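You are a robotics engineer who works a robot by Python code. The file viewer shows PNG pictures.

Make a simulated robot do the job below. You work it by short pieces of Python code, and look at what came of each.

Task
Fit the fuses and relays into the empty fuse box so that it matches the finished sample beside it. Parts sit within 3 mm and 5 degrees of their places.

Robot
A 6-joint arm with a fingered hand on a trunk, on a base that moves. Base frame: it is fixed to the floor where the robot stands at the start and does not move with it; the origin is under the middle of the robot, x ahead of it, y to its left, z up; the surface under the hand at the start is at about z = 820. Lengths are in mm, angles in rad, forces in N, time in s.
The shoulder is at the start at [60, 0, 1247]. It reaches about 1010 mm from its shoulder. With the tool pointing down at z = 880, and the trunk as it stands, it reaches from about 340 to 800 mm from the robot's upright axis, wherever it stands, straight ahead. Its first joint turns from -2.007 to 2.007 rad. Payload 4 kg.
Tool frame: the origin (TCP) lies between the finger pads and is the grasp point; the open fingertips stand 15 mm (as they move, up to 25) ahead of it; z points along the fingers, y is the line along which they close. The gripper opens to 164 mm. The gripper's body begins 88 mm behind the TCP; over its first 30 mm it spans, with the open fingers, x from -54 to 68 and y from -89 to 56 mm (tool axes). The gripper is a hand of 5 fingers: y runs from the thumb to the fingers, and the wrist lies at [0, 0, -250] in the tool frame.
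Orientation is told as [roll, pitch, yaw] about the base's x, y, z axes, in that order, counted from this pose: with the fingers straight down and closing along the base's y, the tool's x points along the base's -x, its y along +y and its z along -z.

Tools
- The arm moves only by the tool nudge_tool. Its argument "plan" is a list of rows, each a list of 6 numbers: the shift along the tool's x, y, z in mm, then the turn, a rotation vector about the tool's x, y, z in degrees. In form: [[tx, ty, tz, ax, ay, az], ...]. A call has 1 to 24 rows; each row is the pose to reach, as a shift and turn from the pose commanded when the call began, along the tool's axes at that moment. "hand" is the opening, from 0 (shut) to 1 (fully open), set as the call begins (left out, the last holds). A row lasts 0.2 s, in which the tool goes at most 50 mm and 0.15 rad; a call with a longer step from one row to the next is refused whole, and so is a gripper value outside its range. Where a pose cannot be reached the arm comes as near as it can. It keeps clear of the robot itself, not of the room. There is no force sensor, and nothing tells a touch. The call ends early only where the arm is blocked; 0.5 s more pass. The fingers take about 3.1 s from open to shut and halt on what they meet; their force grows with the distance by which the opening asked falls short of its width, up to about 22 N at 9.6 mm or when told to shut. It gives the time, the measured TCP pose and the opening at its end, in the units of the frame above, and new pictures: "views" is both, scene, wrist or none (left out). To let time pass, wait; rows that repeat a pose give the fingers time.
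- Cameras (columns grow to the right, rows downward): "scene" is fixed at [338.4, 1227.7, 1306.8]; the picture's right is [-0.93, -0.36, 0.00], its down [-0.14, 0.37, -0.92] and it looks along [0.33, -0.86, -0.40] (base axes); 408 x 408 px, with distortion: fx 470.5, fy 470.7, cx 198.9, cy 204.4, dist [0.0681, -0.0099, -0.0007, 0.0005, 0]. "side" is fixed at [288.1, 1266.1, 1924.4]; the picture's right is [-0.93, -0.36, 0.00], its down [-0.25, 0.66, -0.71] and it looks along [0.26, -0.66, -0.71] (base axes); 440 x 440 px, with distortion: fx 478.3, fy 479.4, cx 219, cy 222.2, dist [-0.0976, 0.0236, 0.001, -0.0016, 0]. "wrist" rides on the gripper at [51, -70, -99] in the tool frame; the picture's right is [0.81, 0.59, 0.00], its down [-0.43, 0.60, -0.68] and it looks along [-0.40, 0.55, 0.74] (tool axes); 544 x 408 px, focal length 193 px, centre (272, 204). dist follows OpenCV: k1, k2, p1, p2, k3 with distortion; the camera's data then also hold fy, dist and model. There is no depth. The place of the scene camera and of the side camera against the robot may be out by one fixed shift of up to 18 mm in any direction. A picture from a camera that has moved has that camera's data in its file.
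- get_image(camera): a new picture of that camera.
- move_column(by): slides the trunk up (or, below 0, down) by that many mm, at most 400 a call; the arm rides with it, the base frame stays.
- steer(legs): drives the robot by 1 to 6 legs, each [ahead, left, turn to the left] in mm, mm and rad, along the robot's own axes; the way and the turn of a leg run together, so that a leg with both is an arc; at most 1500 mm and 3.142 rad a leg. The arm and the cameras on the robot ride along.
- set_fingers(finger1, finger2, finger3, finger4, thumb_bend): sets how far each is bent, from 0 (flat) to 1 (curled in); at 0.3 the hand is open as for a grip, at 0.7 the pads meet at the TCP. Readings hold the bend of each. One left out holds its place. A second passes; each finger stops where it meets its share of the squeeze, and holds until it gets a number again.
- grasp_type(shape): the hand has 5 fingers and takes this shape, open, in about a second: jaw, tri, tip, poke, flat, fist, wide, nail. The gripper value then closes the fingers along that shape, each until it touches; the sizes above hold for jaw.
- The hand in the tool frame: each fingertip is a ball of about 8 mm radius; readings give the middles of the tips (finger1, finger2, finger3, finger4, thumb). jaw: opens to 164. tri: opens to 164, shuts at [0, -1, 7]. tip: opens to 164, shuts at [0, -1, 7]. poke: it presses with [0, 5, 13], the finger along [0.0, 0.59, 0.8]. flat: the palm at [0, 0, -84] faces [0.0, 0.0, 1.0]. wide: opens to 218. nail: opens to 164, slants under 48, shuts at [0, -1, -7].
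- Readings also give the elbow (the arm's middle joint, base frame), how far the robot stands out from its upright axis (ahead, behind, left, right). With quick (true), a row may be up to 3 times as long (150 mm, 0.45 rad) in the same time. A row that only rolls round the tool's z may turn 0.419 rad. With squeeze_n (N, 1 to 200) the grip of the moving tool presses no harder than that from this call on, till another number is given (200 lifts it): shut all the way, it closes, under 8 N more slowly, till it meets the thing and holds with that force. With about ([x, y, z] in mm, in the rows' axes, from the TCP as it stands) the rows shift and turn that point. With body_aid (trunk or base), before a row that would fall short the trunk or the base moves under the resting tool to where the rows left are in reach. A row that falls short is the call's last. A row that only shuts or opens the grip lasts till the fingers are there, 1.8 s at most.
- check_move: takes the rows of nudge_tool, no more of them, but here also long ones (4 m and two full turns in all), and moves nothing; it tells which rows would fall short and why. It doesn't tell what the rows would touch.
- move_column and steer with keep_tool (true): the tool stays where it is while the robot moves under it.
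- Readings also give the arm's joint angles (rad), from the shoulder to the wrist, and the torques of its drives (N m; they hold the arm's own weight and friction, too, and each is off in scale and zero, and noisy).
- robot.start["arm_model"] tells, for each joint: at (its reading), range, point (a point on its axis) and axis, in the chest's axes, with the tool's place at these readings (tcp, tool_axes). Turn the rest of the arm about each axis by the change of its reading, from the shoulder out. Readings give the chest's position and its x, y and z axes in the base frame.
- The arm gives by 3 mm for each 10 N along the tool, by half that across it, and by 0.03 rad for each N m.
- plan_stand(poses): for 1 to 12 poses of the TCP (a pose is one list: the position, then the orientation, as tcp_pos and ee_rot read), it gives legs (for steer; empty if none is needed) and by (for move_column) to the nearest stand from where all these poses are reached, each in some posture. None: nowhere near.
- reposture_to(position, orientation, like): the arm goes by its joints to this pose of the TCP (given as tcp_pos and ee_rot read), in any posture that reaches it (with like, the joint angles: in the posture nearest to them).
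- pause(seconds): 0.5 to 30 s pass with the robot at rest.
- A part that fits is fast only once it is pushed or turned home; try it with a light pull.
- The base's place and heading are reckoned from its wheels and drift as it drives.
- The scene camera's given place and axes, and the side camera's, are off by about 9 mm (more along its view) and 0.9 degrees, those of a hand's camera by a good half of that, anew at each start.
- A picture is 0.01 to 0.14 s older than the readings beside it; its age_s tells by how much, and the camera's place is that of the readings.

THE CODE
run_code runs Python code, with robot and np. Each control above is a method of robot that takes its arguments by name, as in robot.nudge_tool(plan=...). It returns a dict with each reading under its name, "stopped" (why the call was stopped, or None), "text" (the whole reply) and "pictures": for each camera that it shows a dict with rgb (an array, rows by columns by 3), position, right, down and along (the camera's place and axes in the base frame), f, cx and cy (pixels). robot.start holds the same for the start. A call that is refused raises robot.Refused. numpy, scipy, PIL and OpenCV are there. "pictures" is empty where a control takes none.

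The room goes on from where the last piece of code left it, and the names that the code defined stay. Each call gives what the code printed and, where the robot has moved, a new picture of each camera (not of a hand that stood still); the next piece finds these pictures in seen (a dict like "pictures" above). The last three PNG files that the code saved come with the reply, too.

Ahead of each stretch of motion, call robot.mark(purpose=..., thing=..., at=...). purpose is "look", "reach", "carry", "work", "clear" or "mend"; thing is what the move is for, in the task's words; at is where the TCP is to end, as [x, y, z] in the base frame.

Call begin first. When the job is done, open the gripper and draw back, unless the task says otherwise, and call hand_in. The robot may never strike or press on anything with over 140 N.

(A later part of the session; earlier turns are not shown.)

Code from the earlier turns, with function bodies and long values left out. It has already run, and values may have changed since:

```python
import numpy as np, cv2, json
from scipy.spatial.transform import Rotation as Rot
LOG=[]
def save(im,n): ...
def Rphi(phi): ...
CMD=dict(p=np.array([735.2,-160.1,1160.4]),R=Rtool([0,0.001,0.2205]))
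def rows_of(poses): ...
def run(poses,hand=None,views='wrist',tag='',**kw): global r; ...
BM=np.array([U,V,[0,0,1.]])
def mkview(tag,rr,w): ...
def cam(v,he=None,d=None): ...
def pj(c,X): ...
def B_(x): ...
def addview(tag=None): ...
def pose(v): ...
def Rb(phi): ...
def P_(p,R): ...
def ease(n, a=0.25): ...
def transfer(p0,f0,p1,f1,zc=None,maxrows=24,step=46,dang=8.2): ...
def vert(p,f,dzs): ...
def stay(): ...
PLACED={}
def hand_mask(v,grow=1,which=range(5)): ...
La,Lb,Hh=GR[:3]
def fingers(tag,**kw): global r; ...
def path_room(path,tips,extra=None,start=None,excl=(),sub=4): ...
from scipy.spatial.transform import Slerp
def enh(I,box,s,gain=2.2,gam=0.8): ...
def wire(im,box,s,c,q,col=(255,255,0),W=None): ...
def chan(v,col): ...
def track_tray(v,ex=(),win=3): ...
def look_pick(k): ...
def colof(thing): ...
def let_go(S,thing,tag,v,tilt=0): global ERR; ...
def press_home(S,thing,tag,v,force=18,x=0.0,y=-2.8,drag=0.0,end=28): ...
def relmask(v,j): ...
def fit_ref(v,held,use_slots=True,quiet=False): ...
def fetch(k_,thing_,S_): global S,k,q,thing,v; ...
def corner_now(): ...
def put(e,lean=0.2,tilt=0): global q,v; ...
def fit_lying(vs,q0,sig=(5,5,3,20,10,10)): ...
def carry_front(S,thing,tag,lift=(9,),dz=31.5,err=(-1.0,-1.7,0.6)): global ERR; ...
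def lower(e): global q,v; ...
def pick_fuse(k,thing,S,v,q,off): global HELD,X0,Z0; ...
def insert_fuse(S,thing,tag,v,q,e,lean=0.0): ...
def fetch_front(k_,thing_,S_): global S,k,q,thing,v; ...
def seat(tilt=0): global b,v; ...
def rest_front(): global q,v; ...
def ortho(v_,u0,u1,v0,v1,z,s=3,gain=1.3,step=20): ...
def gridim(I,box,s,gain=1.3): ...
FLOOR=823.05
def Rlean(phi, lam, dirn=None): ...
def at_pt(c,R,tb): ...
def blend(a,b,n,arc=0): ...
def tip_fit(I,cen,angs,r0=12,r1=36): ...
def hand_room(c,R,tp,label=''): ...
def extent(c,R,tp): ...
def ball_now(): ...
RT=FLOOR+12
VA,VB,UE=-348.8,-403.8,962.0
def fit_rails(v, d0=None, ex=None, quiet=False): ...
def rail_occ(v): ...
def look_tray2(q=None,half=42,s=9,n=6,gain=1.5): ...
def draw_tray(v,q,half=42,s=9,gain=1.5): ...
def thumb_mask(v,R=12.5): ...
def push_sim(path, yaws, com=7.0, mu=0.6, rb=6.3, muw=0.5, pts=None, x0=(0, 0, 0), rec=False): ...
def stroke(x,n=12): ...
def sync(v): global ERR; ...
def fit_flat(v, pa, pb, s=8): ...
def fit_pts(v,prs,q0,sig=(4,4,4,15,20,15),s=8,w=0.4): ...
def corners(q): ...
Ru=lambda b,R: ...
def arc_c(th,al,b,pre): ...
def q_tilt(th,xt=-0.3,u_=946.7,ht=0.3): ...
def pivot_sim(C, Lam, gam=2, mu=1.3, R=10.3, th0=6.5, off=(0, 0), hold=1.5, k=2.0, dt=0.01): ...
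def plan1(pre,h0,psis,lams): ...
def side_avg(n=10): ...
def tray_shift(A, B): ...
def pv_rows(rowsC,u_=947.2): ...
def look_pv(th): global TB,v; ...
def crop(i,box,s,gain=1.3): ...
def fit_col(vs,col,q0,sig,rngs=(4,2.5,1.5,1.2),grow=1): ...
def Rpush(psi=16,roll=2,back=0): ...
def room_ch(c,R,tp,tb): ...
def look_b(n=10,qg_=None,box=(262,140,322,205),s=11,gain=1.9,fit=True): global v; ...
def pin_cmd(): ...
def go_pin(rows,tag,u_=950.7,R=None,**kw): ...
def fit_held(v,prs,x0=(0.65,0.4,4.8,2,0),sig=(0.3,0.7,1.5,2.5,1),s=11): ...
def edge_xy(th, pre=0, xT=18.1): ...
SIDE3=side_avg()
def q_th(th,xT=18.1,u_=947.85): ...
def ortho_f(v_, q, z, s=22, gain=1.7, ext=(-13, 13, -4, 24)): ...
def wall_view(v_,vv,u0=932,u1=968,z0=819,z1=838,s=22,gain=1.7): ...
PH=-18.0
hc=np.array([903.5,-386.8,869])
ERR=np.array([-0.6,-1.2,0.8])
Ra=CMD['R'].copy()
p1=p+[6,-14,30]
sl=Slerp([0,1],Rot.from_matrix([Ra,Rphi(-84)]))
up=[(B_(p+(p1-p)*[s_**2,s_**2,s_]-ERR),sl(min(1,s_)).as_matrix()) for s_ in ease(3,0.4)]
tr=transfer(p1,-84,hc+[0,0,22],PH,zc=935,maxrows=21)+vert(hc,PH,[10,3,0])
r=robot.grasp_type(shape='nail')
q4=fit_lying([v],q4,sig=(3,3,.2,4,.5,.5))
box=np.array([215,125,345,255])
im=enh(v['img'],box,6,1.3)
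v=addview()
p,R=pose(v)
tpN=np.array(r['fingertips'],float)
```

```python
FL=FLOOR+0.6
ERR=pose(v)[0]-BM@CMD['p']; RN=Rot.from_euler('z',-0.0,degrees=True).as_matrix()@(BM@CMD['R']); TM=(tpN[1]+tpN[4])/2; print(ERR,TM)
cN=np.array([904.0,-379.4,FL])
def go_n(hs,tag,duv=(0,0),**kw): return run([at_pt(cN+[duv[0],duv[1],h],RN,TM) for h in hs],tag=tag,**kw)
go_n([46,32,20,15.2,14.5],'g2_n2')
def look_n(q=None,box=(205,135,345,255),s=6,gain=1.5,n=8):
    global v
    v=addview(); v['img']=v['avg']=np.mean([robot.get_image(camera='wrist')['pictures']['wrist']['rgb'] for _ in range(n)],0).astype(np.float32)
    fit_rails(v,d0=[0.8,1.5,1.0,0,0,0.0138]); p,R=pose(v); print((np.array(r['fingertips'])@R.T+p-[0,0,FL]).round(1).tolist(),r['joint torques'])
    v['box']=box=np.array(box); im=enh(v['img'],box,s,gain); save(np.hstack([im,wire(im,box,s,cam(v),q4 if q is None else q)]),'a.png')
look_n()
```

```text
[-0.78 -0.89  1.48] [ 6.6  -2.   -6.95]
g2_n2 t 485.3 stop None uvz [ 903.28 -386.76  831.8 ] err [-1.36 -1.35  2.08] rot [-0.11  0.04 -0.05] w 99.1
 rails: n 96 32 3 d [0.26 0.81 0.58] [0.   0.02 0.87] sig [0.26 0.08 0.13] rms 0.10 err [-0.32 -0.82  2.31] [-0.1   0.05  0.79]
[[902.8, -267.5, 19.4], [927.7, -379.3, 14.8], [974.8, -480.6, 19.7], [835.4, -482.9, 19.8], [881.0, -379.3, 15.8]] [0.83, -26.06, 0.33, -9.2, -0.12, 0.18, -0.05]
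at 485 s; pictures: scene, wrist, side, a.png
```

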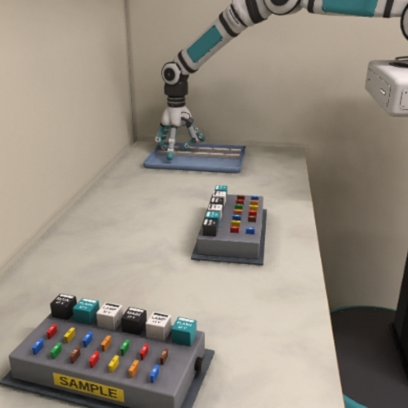

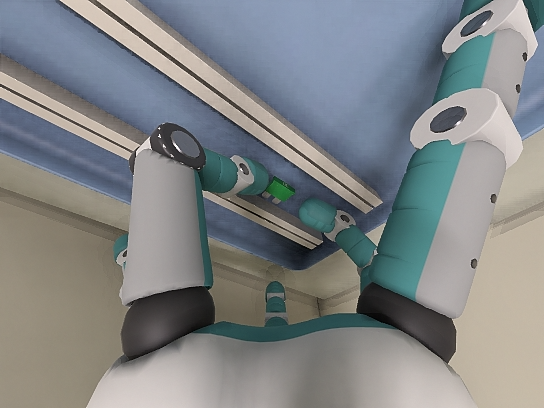

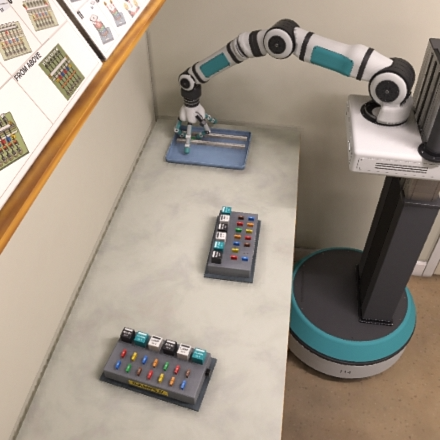

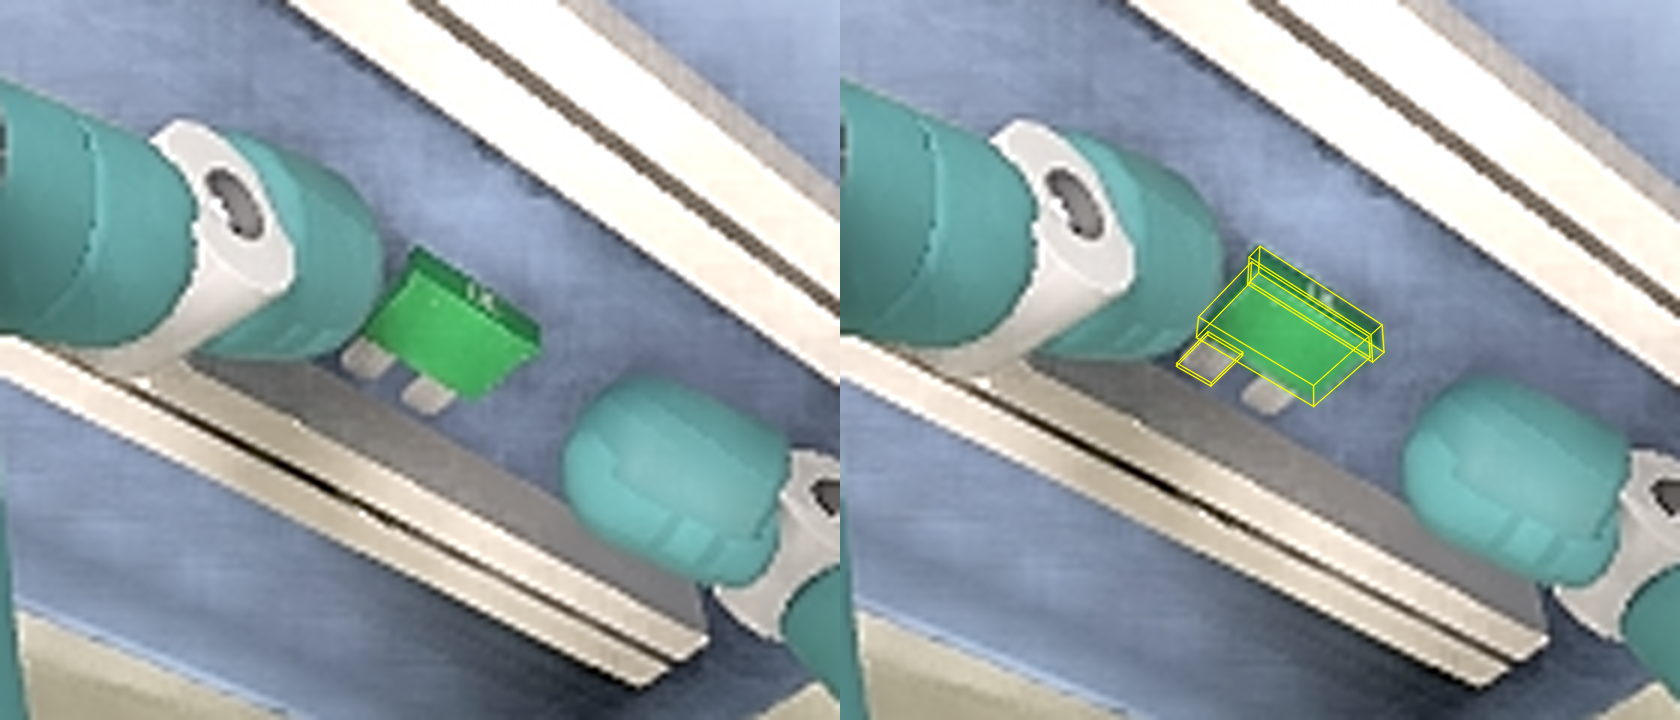

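```python
def ft(): t=np.array(r['fingertips']); print('   tips',t[[1,2,4]].tolist(),r['bend'],'gap %.1f'%np.linalg.norm(t[1]-t[4]),'tq',r['joint torques'][1]); return t
go_n([12.5,9.5,7,6.2],'g2_n3',duv=(-0.3,0),hand=0.2,squeeze_n=5); t=ft()
ok=np.linalg.norm(t[1]-tpN[1])<4 and np.linalg.norm(t[4]-tpN[4])<4
if ok:
    go_n([6.1,6.0,5.9],'g2_n4',duv=(-0.3,0),hand=0); t=ft()
    if 26<np.linalg.norm(t[1]-t[4])<39:
        robot.mark(purpose="mend",thing="green fuse: lift it out of the channel",at=[float(x) for x in at_pt(cN+[-10,68,36],RN,TM)[0]])
        run([at_pt(cN+d_,RN,TM) for d_ in([0,0,13],[0,0,21],[0,2,29],[-2,14,35],[-5,34,38],[-8,54,38],[-10,65,37],[-10,68,36])],tag='g2_n5'); ft()
L_=[i for i,l in enumerate(LOG) if l[0] in('g2_n3','g2_n4','g2_n5')]
save(np.hstack([crop(i,(215,145,335,265),5,1.4) for i in L_]),'b.png')
```

```text
g2_n3 t 486.6 stop None uvz [ 906.21 -390.18  829.9 ] err [ 1.86 -4.78  8.48] rot [-1.5  -1.26 -0.15] w 70.9
   tips [[13.5, 20.3, -6.5], [-47.7, 66.1, 3.7], [-0.4, -27.0, -7.2]] [0.0, 0.68, 0.34, 0.0, 0.52] gap 49.3 tq -18.37
g2_n4 t 487.9 stop None uvz [ 906.18 -389.87  831.2 ] err [ 1.83 -4.46 10.08] rot [-1.23 -0.99 -0.1 ] w 69.9
   tips [[11.8, 16.8, -9.2], [-45.5, 61.7, 5.8], [0.2, -31.7, -2.4]] [0.16, 0.7, 0.37, 0.2, 0.51] gap 50.3 tq -15.23
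at 488 s; pictures: scene, wrist, side, b.png
```

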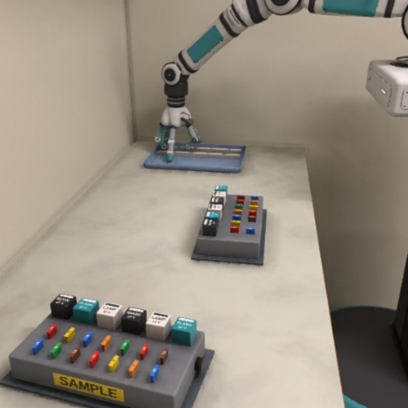

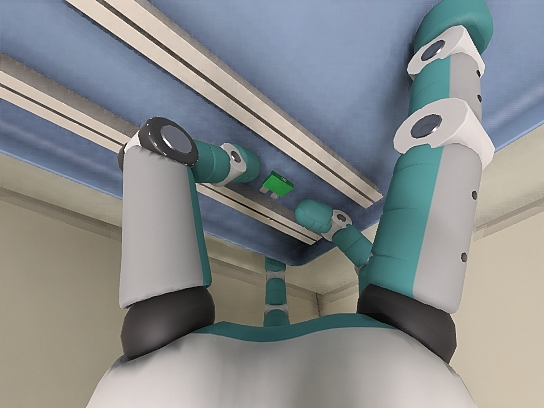

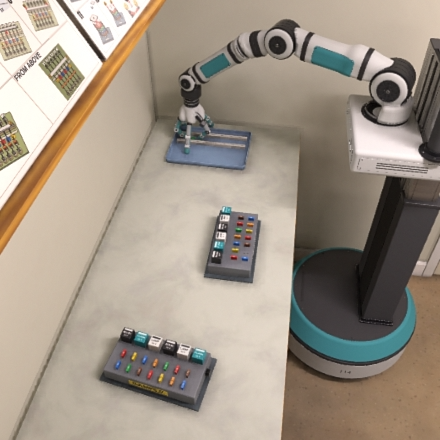

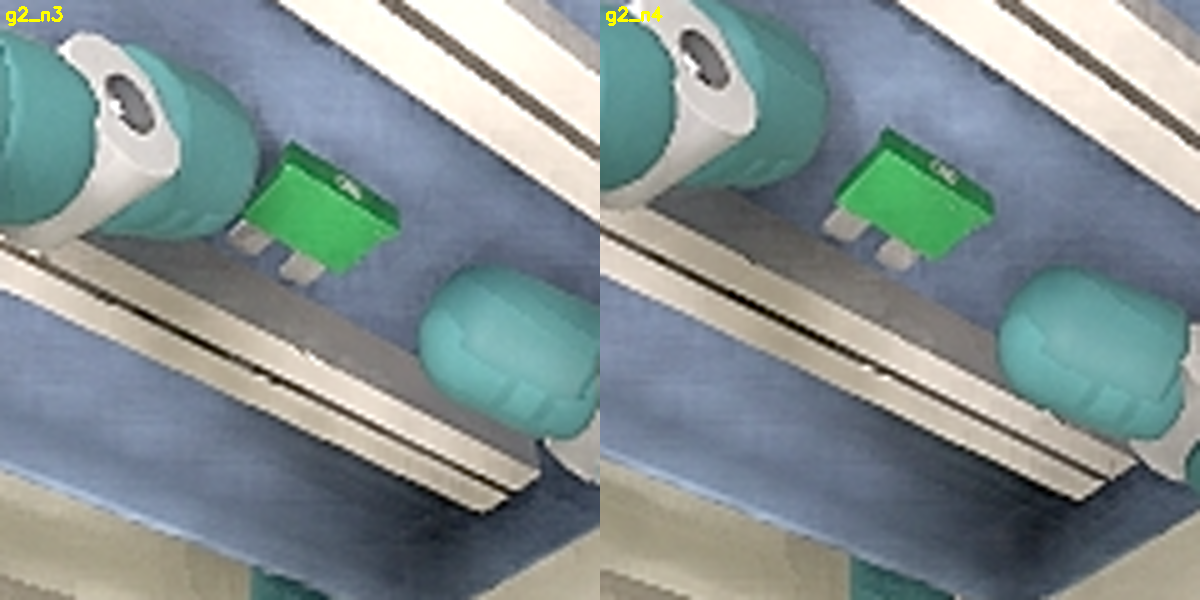

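```python
for tg in('g2_n4',):
    look_n()
    print(r['fingertips'],r['bend'])
rr=[l for l in LOG if l[0]=='g2_n3'][-1]; v3=mkview('g2_n3',rr[1],rr[2]); v3['mask']=hand_mask(v3); fit_rails(v3,d0=[0.8,1.5,1.0,0,0,0.0138]); p,R=pose(v3); print((np.array(rr[1]['fingertips'])@R.T+p-[0,0,FL]).round(1).tolist())
print(FL-820)
```

```text
rails: n 94 33 0 d [0.8  0.84 0.63] [0.   0.01 0.73] sig [2.   0.08 0.13] rms 0.07 err [ 3.31 -3.69 10.79] [-1.22 -1.01  0.62]
[[906.1, -282.3, 7.4], [927.1, -382.7, 17.7], [953.0, -451.1, 4.6], [849.0, -473.0, 7.9], [877.4, -379.4, 9.9]] [-0.39, -15.23, 0.22, -1.79, 0.54, 0.68, -0.1]
[[101.4, -33.4, -1.4], [11.8, 16.8, -9.2], [-45.5, 61.7, 5.8], [-97.6, -30.9, 1.1], [0.2, -31.7, -2.4]] [0.16, 0.7, 0.37, 0.2, 0.51]
 rails: n 93 31 3 d [ 1.17  1.57 -0.22] [0.01 0.01 0.92] sig [0.26 0.08 0.13] rms 0.07 err [ 3.06 -3.46  8.27] [-1.46 -1.28  0.77]
[[905.7, -269.9, 14.2], [930.6, -381.8, 12.9], [956.5, -454.1, 5.1], [838.2, -485.3, 18.1], [881.3, -381.1, 12.5]]
3.6499999999999773
at 488 s; pictures: a.png
```

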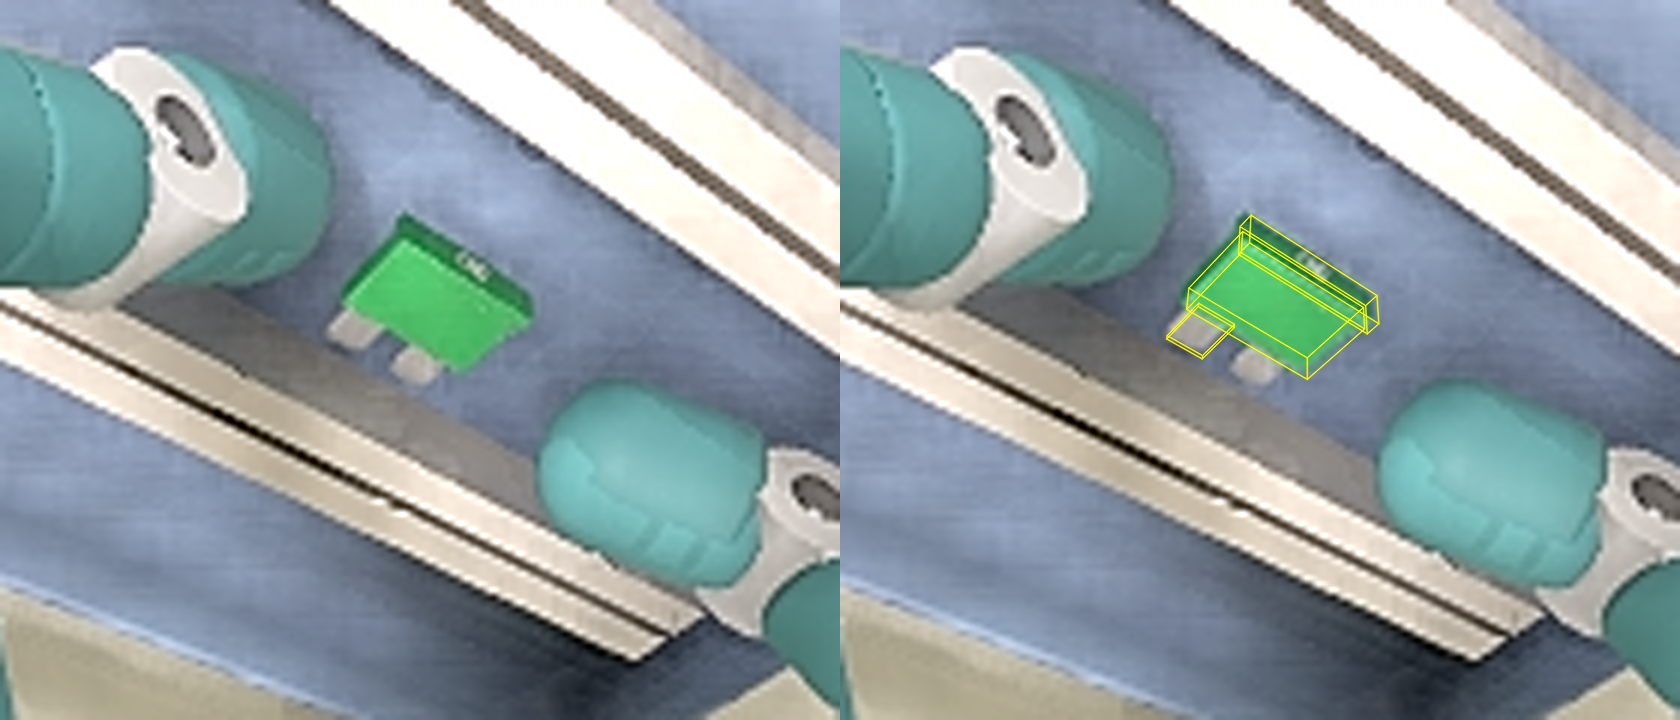

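```python
robot.mark(purpose="mend",thing="green fuse: slide it to the other rail",at=[float(x) for x in B_([904,-272,860])])
run([at_pt(cN+d_,RN,TM) for d_ in([2,-4,16],[2,-5.5,25],[2,-4,36],[2,6,48],[2,18,54])],views=None,tag='g2_n6'); ft()
T4=np.array([-112.8,-37.2,-11.2]); RD=Rlean(18,15,-90); ERR=np.array([-0.5,-0.9,1.8])
p0=BM@CMD['p']+ERR; R0_=BM@CMD['R']; cD=np.array([904.0,-386.0,FL+21]); p1=cD-RD@T4; sl=Slerp([0,1],Rot.from_matrix([R0_,RD]))
tpo=np.array([[112.9,-36.6,-11.2],[20,27.5,-7.4],[-20,27.5,-7.4],[-112.8,-37.2,-11.2],[0,-34,-7.4]])
seq=[]
for s_ in ease(8,0.25):
    R_=sl(min(1,s_)).as_matrix(); pp=p0+(p1-p0)*[s_,min(1,s_*1.15),s_]+[0,0,14*np.sin(np.pi*s_)]; seq.append((pp,R_))
    print((pp+R_@T4-[0,0,FL]).round(0),room_ch(pp,R_,tpo-[0,0,2.5],np.zeros(3)))
path=[P_(pp,BM.T@R_) for pp,R_ in seq]; ck=robot.check_move(plan=rows_of(path))['text']; print(ck[:60]); assert ck.startswith('every')
assert min((pp+R_@T4)[1] for pp,R_ in seq)>-480 and min((pp+R_@T4)[2] for pp,R_ in seq[:-1])>FL+20
run(path,hand=0.29,squeeze_n=200,tag='g2_d4'); ft(); print(r['fingertips'])
look_n(box=(60,170,260,330),s=4)
```

```text
g2_n6 t 489.4 stop None uvz [ 904.85 -369.69  870.8 ] err [-1.8  -2.28  1.58] rot [ 0.02  0.05 -0.05] w 60.7
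   tips [[10.2, 13.6, -7.0], [-36.1, 49.6, 7.2], [-0.1, -31.9, -5.1]] [0.0, 0.71, 0.44, 0.01, 0.49] gap 46.7 tq -26.65
[ 838. -461.   59.] {'A': (35.3, 5), 'B': (35.3, 3), 'rim': (43.4, 2), 'low': [52.4, 47.6, 47.1, 49.9, 47.3], 'umax': 975}
[ 846. -452.   59.] {'A': (39.6, 5), 'B': (43.0, 3), 'rim': (48.3, 2), 'low': [60.4, 52.7, 50.8, 50.3, 51.6], 'umax': 972}
[ 857. -439.   58.] {'A': (42.1, 3), 'B': (45.2, 4), 'rim': (53.3, 3), 'low': [69.2, 57.8, 54.1, 49.1, 55.4], 'umax': 969}
[ 868. -424.   54.] {'A': (43.1, 3), 'B': (34.8, 4), 'rim': (52.2, 3), 'low': [74.4, 59.8, 54.4, 44.6, 55.8], 'umax': 965}
[ 880. -408.   46.] {'A': (47.9, 3), 'B': (24.3, 4), 'rim': (48.5, 3), 'low': [75.4, 58.1, 51.0, 36.3, 52.2], 'umax': 968}
[ 892. -390.   34.] {'A': (32.1, 4), 'B': (13.4, 4), 'rim': (42.5, 3), 'low': [72.8, 53.2, 44.5, 24.9, 45.2], 'umax': 971}
[ 901. -386.   24.] {'A': (23.3, 4), 'B': (5.8, 4), 'rim': (37.5, 3), 'low': [69.2, 48.2, 38.4, 15.0, 38.6], 'umax': 973}
[ 904. -386.   21.] {'A': (21.4, 4), 'B': (3.3, 4), 'rim': (35.9, 3), 'low': [67.9, 46.5, 36.2, 11.7, 36.2], 'umax': 974}
every row is in reach
fingertips at the last pose, as now be
g2_d4 t 491.9 stop None uvz [ 903.62 -269.3   863.8 ] err [-1.41 -1.83  1.03] rot [ 0.06  0.23 -0.21] w 49.2
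   tips [[19.6, 26.4, -8.0], [-18.5, 25.6, -6.1], [-0.3, -31.7, -6.0]] [0.0, 0.63, 0.62, 0.0, 0.52] gap 61.4 tq -25.88
[[111.3, -35.9, -9.6], [19.6, 26.4, -8.0], [-18.5, 25.6, -6.1], [-113.0, -35.4, -10.9], [-0.3, -31.7, -6.0]]
 rails: n 39 16 0 d [ 0.8 -1.7 -4.8] [ 0.15 -0.03  3.5 ] sig [2.   0.66 0.66] rms 0.50 err [-0.07 -3.47 -3.28] [0.15 0.15 3.23]
[[831.6, -186.0, 70.0], [922.7, -246.1, 50.5], [935.6, -280.2, 39.1], [912.8, -387.8, 15.4], [875.6, -283.9, 39.1]] [0.74, -25.88, 0.36, -8.4, 0.18, 0.16, 0.04]
at 492 s; pictures: scene, wrist, side, a.png
```

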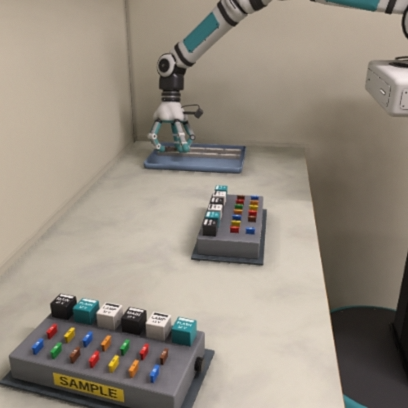

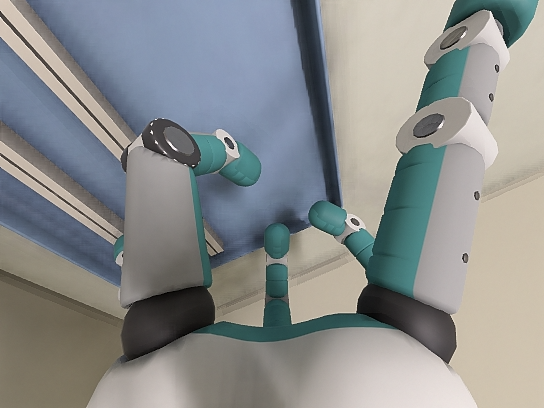

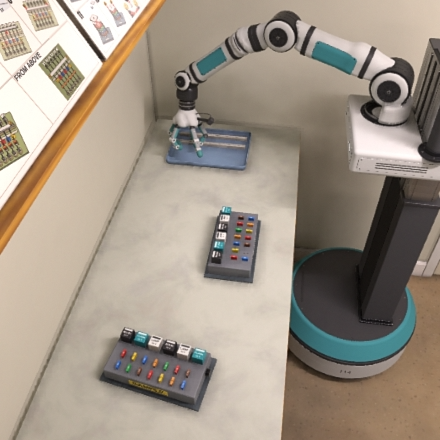

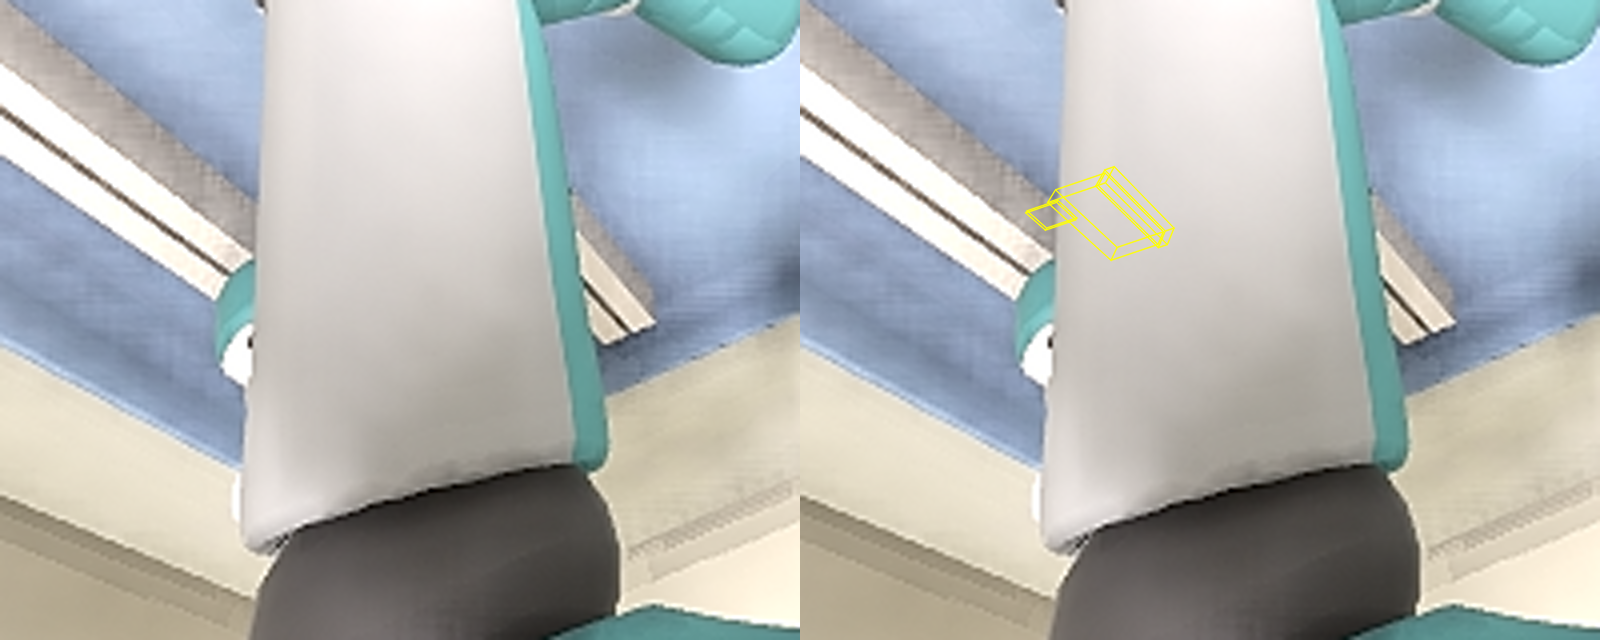

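```python
_hm=hand_mask
def nail_mask(v):
    m=np.zeros((408,544),np.uint8)
    for poly in([[116,150],[150,112],[200,125],[232,125],[262,160],[262,188],[215,185],[214,330],[112,330],[110,235]],[[365,290],[392,130],[420,0],[544,0],[544,180],[470,330]],[[262,222],[292,222],[292,330],[262,330]],[[305,198],[345,205],[385,240],[370,280],[305,232]]):
        cv2.fillPoly(m,[np.array(poly,np.int32)],1)
    m[312:]=1; return m>0
def fit_rails_n(v,d0):
    global hand_mask
    hand_mask=lambda v_,g=1,which=None: nail_mask(v_)
    try: fit_rails(v,d0=d0)
    finally: hand_mask=_hm
v['d']=np.array([0.8,1.5,1.0,0,0,0.0138]); save(ortho(v,790,990,-460,-210,RT,s=4,gain=1.2,step=10),'a.png')
fit_rails_n(v,[0.8,1.5,1.0,0,0,0.0138]); p,R=pose(v); print((np.array(r['fingertips'])@R.T+p-[0,0,FL]).round(1).tolist())
print('tray',tray_shift(SIDE3,side_avg()))
```

```text
rails: n 48 26 3 d [ 0.76 -4.64  0.65] [ 0.01 -0.01  0.16] sig [0.55 0.33 0.39] rms 0.11 err [-0.12 -6.41  2.17] [ 0.01  0.16 -0.11]
[[836.6, -184.7, 75.3], [924.0, -250.1, 55.9], [935.0, -284.9, 44.6], [905.9, -391.1, 21.1], [874.8, -285.1, 44.6]]
tray 1.0442407
at 492 s; pictures: a.png
```

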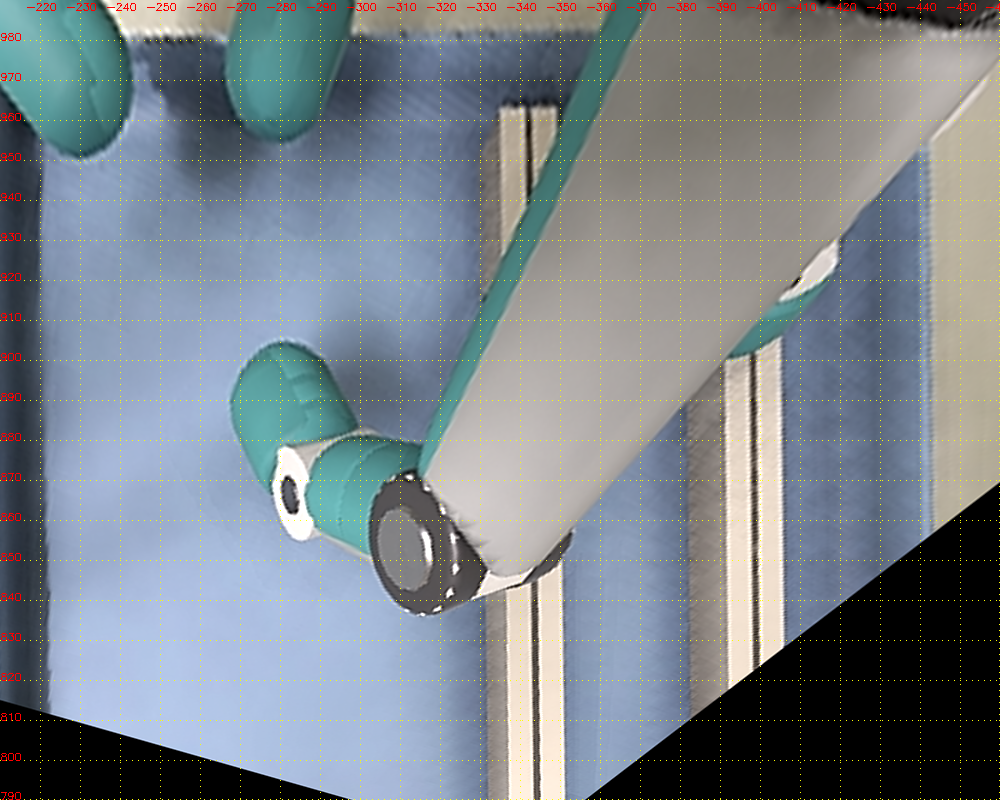

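```python
T4=np.array([-112.9,-36.3,-11.0]); ERR=pose(v)[0]-BM@CMD['p']; print(ERR)
tpY=np.array(r['fingertips'],float); c=np.array([904.0,-386.0,FL])
seq=[(c+[0.5,-1.5,18],RD),(c+[0,0,13],RD),(c+[0,0,8.2],RD)]+[(c+[0,17*s_,8.0],RD) for s_ in ease(4,0.4)]+[(c+[0,17,12],RD),(c+[0,16,22],RD)]
path=[at_pt(a,R_,T4) for a,R_ in seq]
RY=Rb(18); p0=seq[-1][0]-RD@T4; p1=np.array([904.0,-359.0,FL+38-7]); sl=Slerp([0,1],Rot.from_matrix([RD,RY]))
for s_ in ease(6,0.3):
    R_=sl(min(1,s_)).as_matrix(); pp=p0+(p1-p0)*s_+[0,0,13*np.sin(np.pi*s_**0.8)]; path.append(P_(pp,BM.T@R_))
    print((pp+R_@T4-[0,0,FL]).round(0),room_ch(pp,R_,tpY-[0,0,2.5],np.zeros(3)))
ck=robot.check_move(plan=rows_of(path))['text']; print(ck[:60]); assert ck.startswith('every')
robot.mark(purpose="mend",thing="green fuse: slide it to the other rail",at=[float(x) for x in path[6][0]])
run(path,tag='g2_d5'); ft()
DN=[0.8,-4.6,0.7,0,0,0.003]
def look_y(q=None,box=(195,125,345,255),s=5,gain=1.5,n=8,fit=False):
    global v,q5
    v=addview(); v['img']=v['avg']=np.mean([robot.get_image(camera='wrist')['pictures']['wrist']['rgb'] for _ in range(n)],0).astype(np.float32)
    fit_rails_n(v,DN); p,R=pose(v); print((np.array(r['fingertips'])@R.T+p-[0,0,FL]).round(1).tolist(),r['joint torques'])
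    v['box']=box=np.array(box); im=enh(v['img'],box,s,gain); im2=wire(im,box,s,cam(v),q5 if q is None else q)
    W=[(np.array([850,vv+e,z]),np.array([UE,vv+e,z])) for vv in(VA,VB) for e,z in((-7.1,RT),(7.1,RT),(0,RT))]
    save(np.hstack([im,wire(im2,box,s,cam(v),np.zeros(6),(255,0,255),W)]),'a.png')
q5=q4+[0,17,0,0,0,0]; look_y()
```

```text
[-0.12 -6.41  2.17]
[ 904. -377.   28.] {'A': (17.7, 4), 'B': (14.5, 4), 'rim': (41.0, 3), 'low': [69.4, 51.4, 40.3, 18.5, 40.2], 'umax': 972}
[ 904. -399.   39.] {'A': (41.7, 4), 'B': (17.4, 4), 'rim': (44.7, 3), 'low': [69.4, 54.8, 45.7, 29.4, 45.5], 'umax': 972}
[ 904. -425.   45.] {'A': (39.2, 5), 'B': (26.5, 4), 'rim': (44.1, 3), 'low': [62.2, 51.7, 44.9, 35.4, 44.8], 'umax': 972}
[ 904. -450.   45.] {'A': (26.4, 5), 'B': (42.2, 4), 'rim': (39.5, 3), 'low': [49.3, 43.0, 38.5, 35.7, 38.4], 'umax': 972}
[ 904. -471.   43.] {'A': (19.4, 5), 'B': (34.4, 5), 'rim': (34.5, 3), 'low': [36.1, 33.4, 30.8, 33.7, 30.7], 'umax': 972}
[ 904. -478.   42.] {'A': (19.1, 3), 'B': (27.5, 5), 'rim': (32.8, 3), 'low': [31.6, 30.0, 28.1, 32.9, 28.0], 'umax': 972}
every row is in reach
fingertips at the last pose, as now be
g2_d5 t 495.5 stop None uvz [ 903.66 -354.36  853.9 ] err [-0.46 -1.78  1.42] rot [-0.11 -0.04  0.1 ] w 49.2
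   tips [[19.6, 26.4, -8.0], [-18.5, 25.6, -6.1], [-0.3, -31.7, -6.0]] [0.0, 0.63, 0.62, 0.08, 0.52] gap 61.4 tq -26.53
 rails: n 97 43 9 d [ 0.87 -4.8   0.44] [ 0.01  0.05 -0.02] sig [0.24 0.05 0.14] rms 0.10 err [ 0.42 -7.14  1.52] [-0.13 -0.05  0.08]
[[835.9, -265.0, 39.7], [923.5, -332.9, 38.3], [934.6, -369.4, 36.5], [905.4, -473.9, 37.7], [874.5, -369.8, 36.3]] [0.05, -26.53, 0.31, -8.73, -0.18, 0.06, 0.04]
at 496 s; pictures: scene, wrist, side, a.png
```

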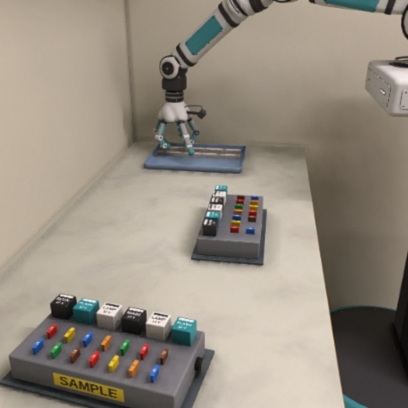

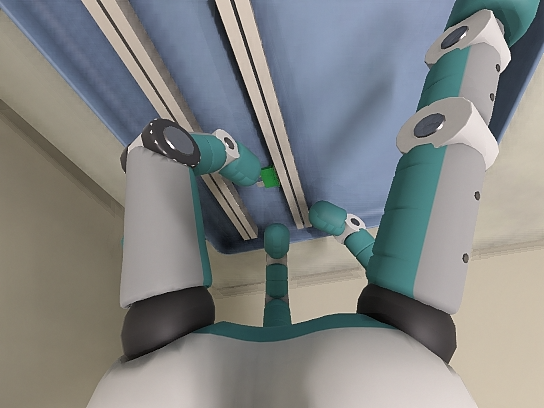

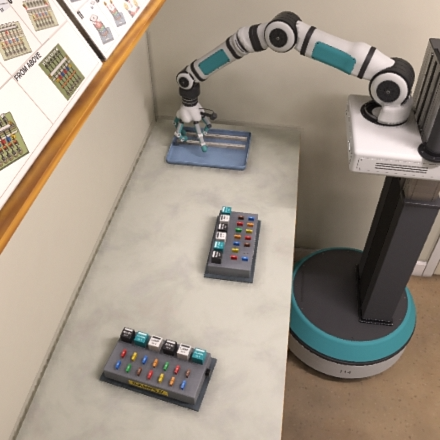

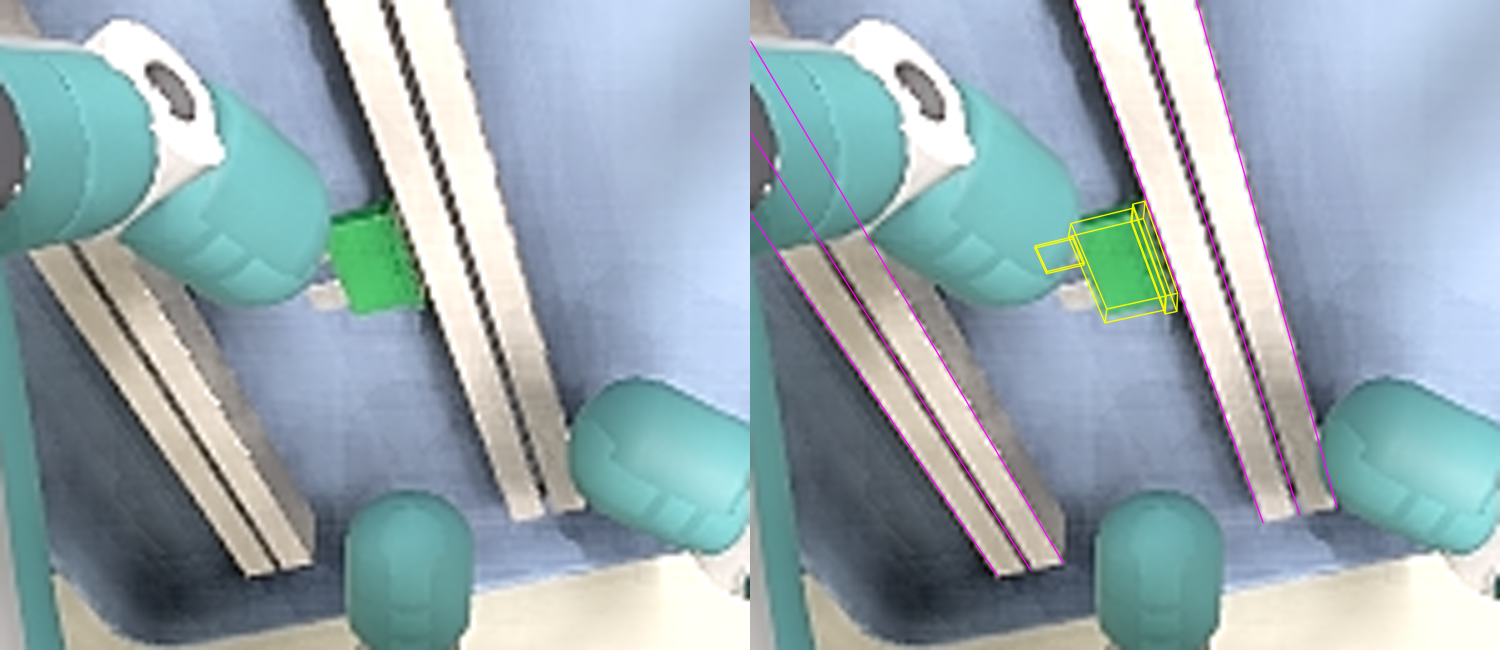

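```python
v['occ']=nail_mask(v); c_=cam(v); m=np.zeros((408,544),np.uint8); cv2.fillConvexPoly(m,pj(c_,[[860,VA-7.6,RT],[UE,VA-7.6,RT],[UE,VA+7.5,RT],[860,VA+7.5,RT]]).round().astype(np.int32),1); v['occ']|=m>0
hand_mask=lambda v_,g=1,which=None: nail_mask(v_)
q5=fit_lying([v],q5,sig=(3,3,.2,4,.5,.5)); hand_mask=_hm
ERR=pose(v)[0]-BM@CMD['p']; TY=np.array([0,0,-6.7]); cY=np.array([q5[0]+0.1,-358.8,FL]); print(ERR,cY)
def go_y(hs,tag,duv=(0,0),**kw): return run([at_pt(cY+[duv[0],duv[1],h],RY,TY) for h in hs],tag=tag,**kw)
robot.mark(purpose="mend",thing="green fuse: pinch it flat by its ends",at=[float(x) for x in at_pt(cY+[0,0,8],RY,TY)[0]])
go_y([31,22,14,8.5,5.8],'g2_y1'); ft(); look_y()
```

```text
[ 902.39 -359.06  825.81 -174.95   86.77    0.43] 19 0.20042710914635006 [0.28 0.15 0.2  1.49 0.5  0.5 ]
[ 0.42 -7.14  1.52] [ 902.49 -358.8   823.65]
g2_y1 t 496.9 stop None uvz [ 901.53 -353.37  823.8 ] err [-0.54 -1.71  2.57] rot [-0.11 -0.04  0.1 ] w 48.5
   tips [[19.6, 26.4, -8.0], [-18.4, 25.9, -7.7], [0.0, -31.1, -8.6]] [0.0, 0.63, 0.63, 0.08, 0.52] gap 60.8 tq -23.84
 rails: n 91 35 12 d [ 1.73 -4.27  0.81] [ 0.03  0.07 -0.08] sig [0.25 0.06 0.12] rms 0.12 err [ 1.39 -6.32  3.89] [-0.13  0.03  0.01]
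[[834.9, -263.2, 10.9], [922.5, -331.2, 9.4], [933.8, -367.5, 9.2], [904.2, -472.1, 8.8], [873.9, -367.6, 10.1]] [0.25, -23.84, 0.3, -8.09, -0.16, -0.06, 0.02]
at 497 s; pictures: scene, wrist, side, a.png
```

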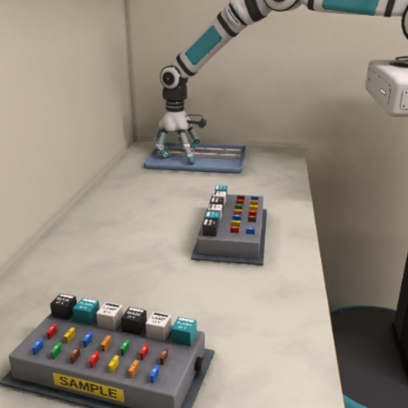

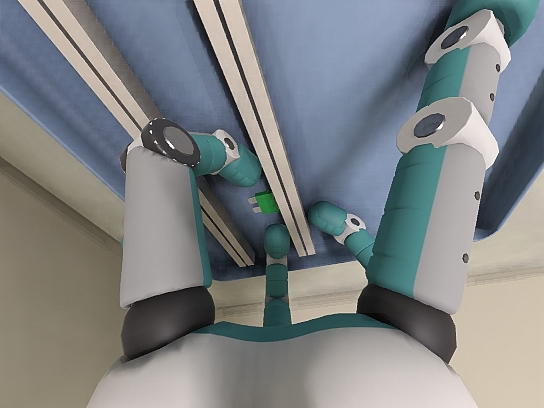

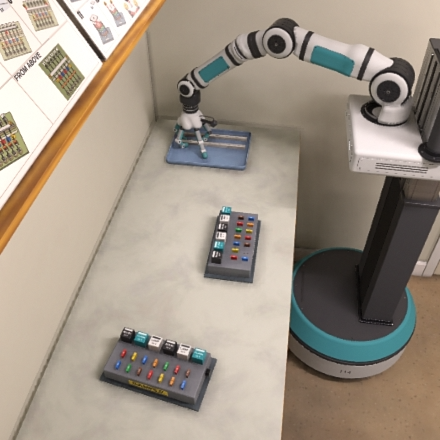

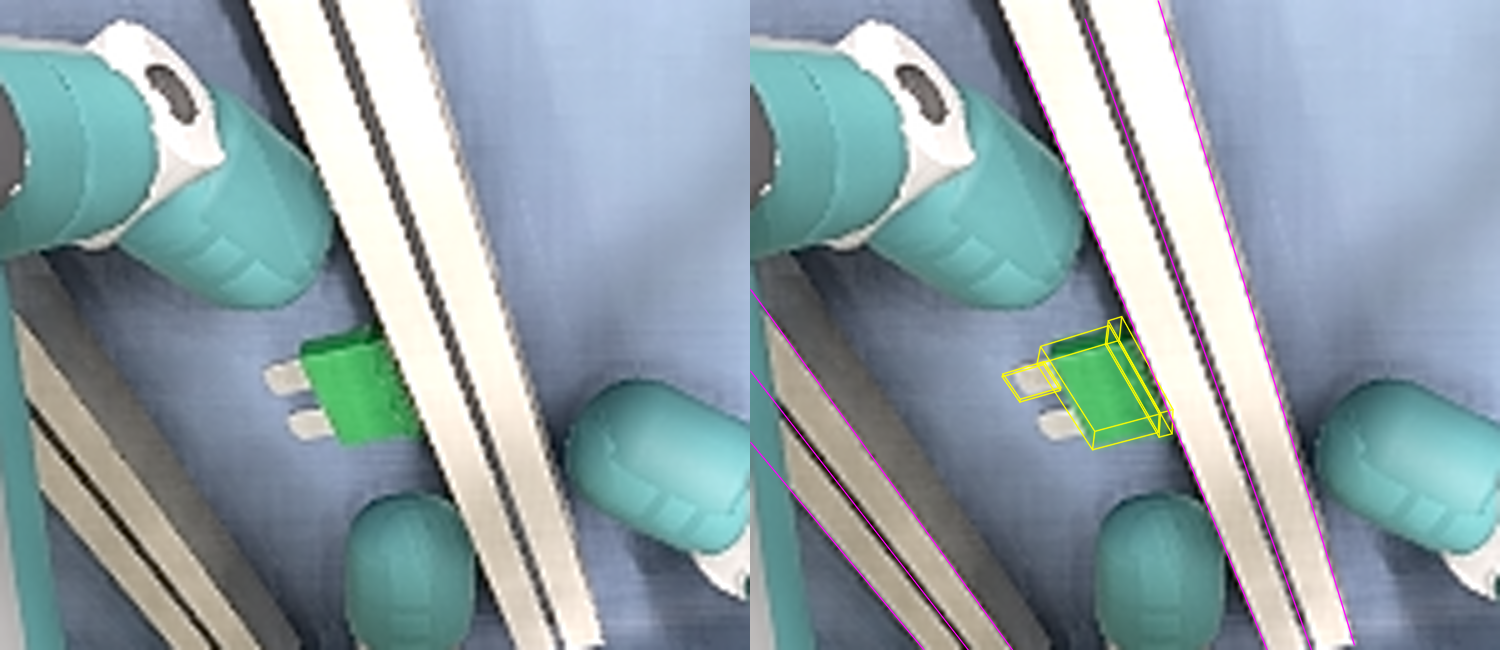

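```python
go_y([5.8,5.7],'g2_y2',duv=(-0.9,-1.2),hand=0.07,squeeze_n=5)
def gap(): t=np.array(r['fingertips']); g=np.linalg.norm(t[2]-t[4]); print('   ',t.tolist(),r['bend'],'gap %.1f'%g,'tq',r['joint torques'][1]); return g
g0=61; g1=gap(); i=0
while g1>36 and g0-g1>1.0 and i<3:
    run(stay(),tag='g2_y3%d'%i); g0,g1=g1,gap(); i+=1
look_y(box=(215,145,335,255),s=6)
```

```text
g2_y2 t 497.8 stop None uvz [ 900.71 -354.73  824.9 ] err [-0.46 -1.87  3.77] rot [-0.15 -0.29  0.1 ] w 24.6
    [[111.5, -36.4, -10.2], [17.2, 22.9, -7.3], [-10.1, 14.7, -7.3], [-108.8, -34.6, -7.1], [0.1, -16.9, -7.8]] [0.0, 0.65, 0.71, 0.08, 0.6] gap 33.2 tq -23.51
 rails: n 88 33 12 d [ 3.05 -2.6   0.58] [0.01 0.1  0.3 ] sig [0.24 0.06 0.12] rms 0.12 err [ 3.09 -4.86  3.87] [-0.09 -0.25  0.39]
[[834.5, -263.4, 11.1], [920.5, -334.2, 8.7], [921.4, -362.7, 8.7], [905.7, -471.9, 8.6], [888.2, -362.9, 9.1]] [-0.06, -23.51, 0.34, -6.8, 0.05, 0.12, -0.04]
at 498 s; pictures: scene, wrist, side, a.png
```

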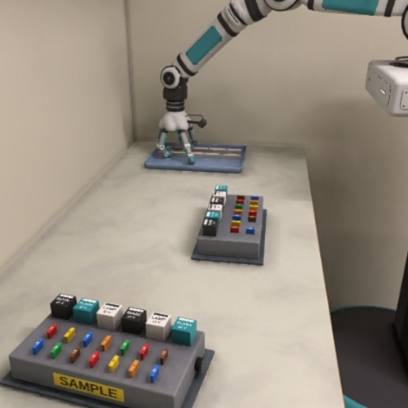

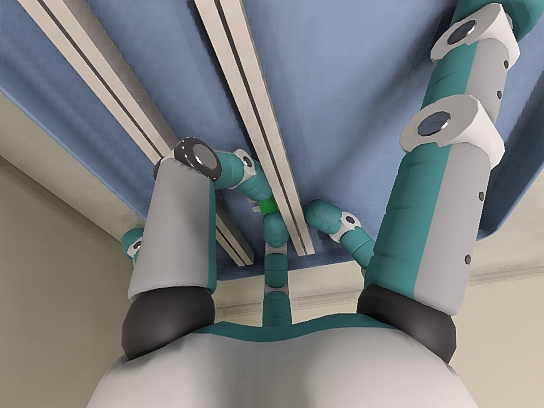

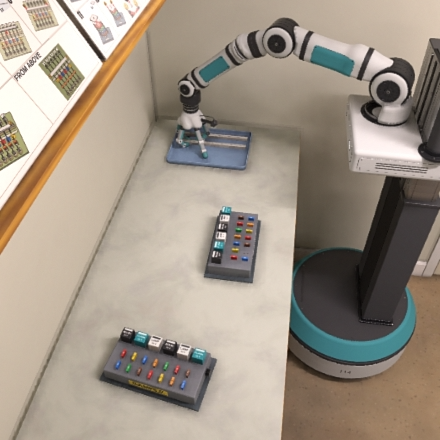

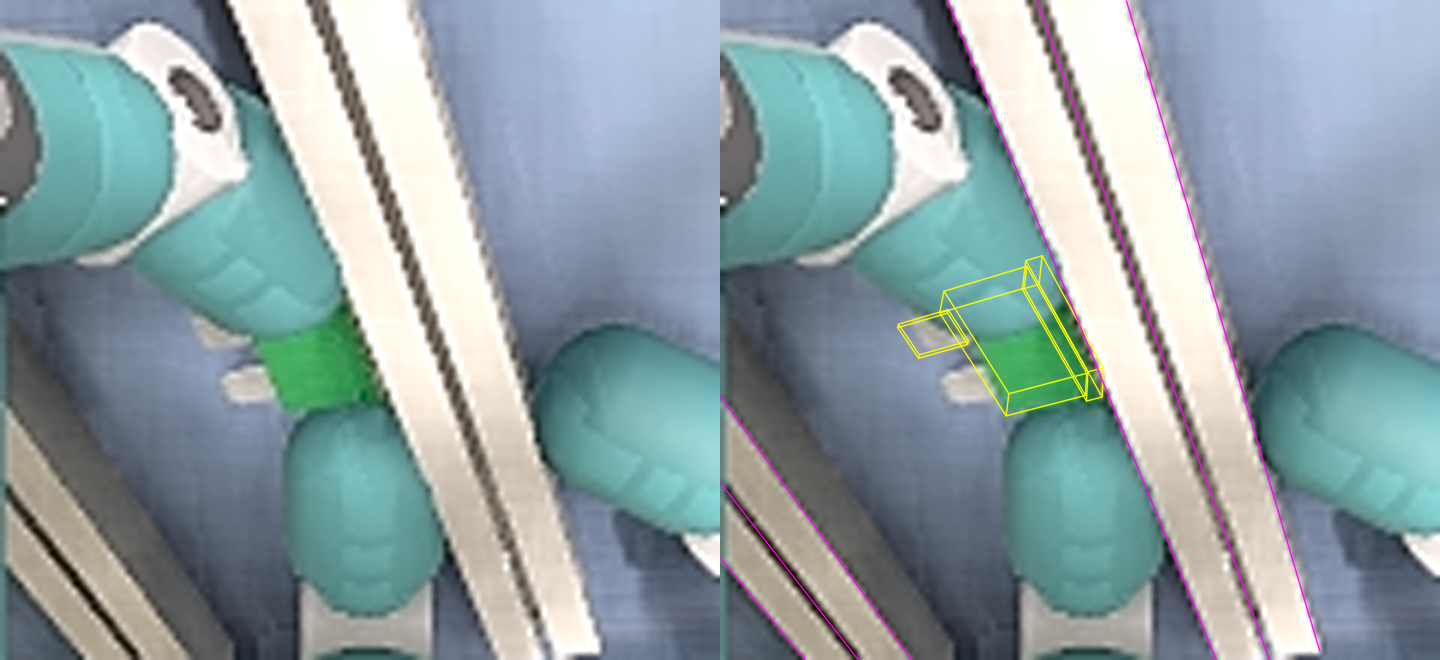

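```python
robot.mark(purpose="mend",thing="green fuse: lift it out of the channel",at=[float(x) for x in at_pt(cY+[-1,-2.5,25],RY,TY)[0]])
run([at_pt(cY+d_,RY,TY) for d_ in([-0.9,-1.3,6.0],[-0.9,-1.8,9.5],[-0.9,-2.6,15],[-0.9,-2.8,21],[-0.9,-2.8,24])],tag='g2_y4',squeeze_n=2.5); gap()
DN=[2.5,-2.6,0.7,0,0,0.005]; look_y(box=(215,145,335,255),s=6)
```

```text
g2_y4 t 499.2 stop None uvz [ 899.   -355.98  840.6 ] err [-2.18 -1.52  1.17] rot [-0.07 -0.14  0.16] w 22.9
    [[105.8, -34.1, -4.9], [14.9, 20.6, -8.4], [-9.8, 12.5, -8.2], [-103.1, -33.2, -2.9], [0.0, -15.8, -8.1]] [0.11, 0.67, 0.72, 0.15, 0.6] gap 29.9 tq -25.94
 rails: n 84 38 9 d [ 3.97 -2.41  0.28] [0.02 0.04 0.37] sig [0.28 0.06 0.15] rms 0.12 err [ 2.09 -4.16  1.62] [-0.1  -0.08  0.51]
[[837.3, -269.1, 22.0], [918.1, -337.9, 25.8], [918.2, -363.9, 25.6], [904.5, -466.9, 20.5], [888.3, -363.6, 25.5]] [0.48, -25.94, 0.36, -9.08, -0.06, 0.18, -0.01]
at 499 s; pictures: scene, wrist, side, a.png
```

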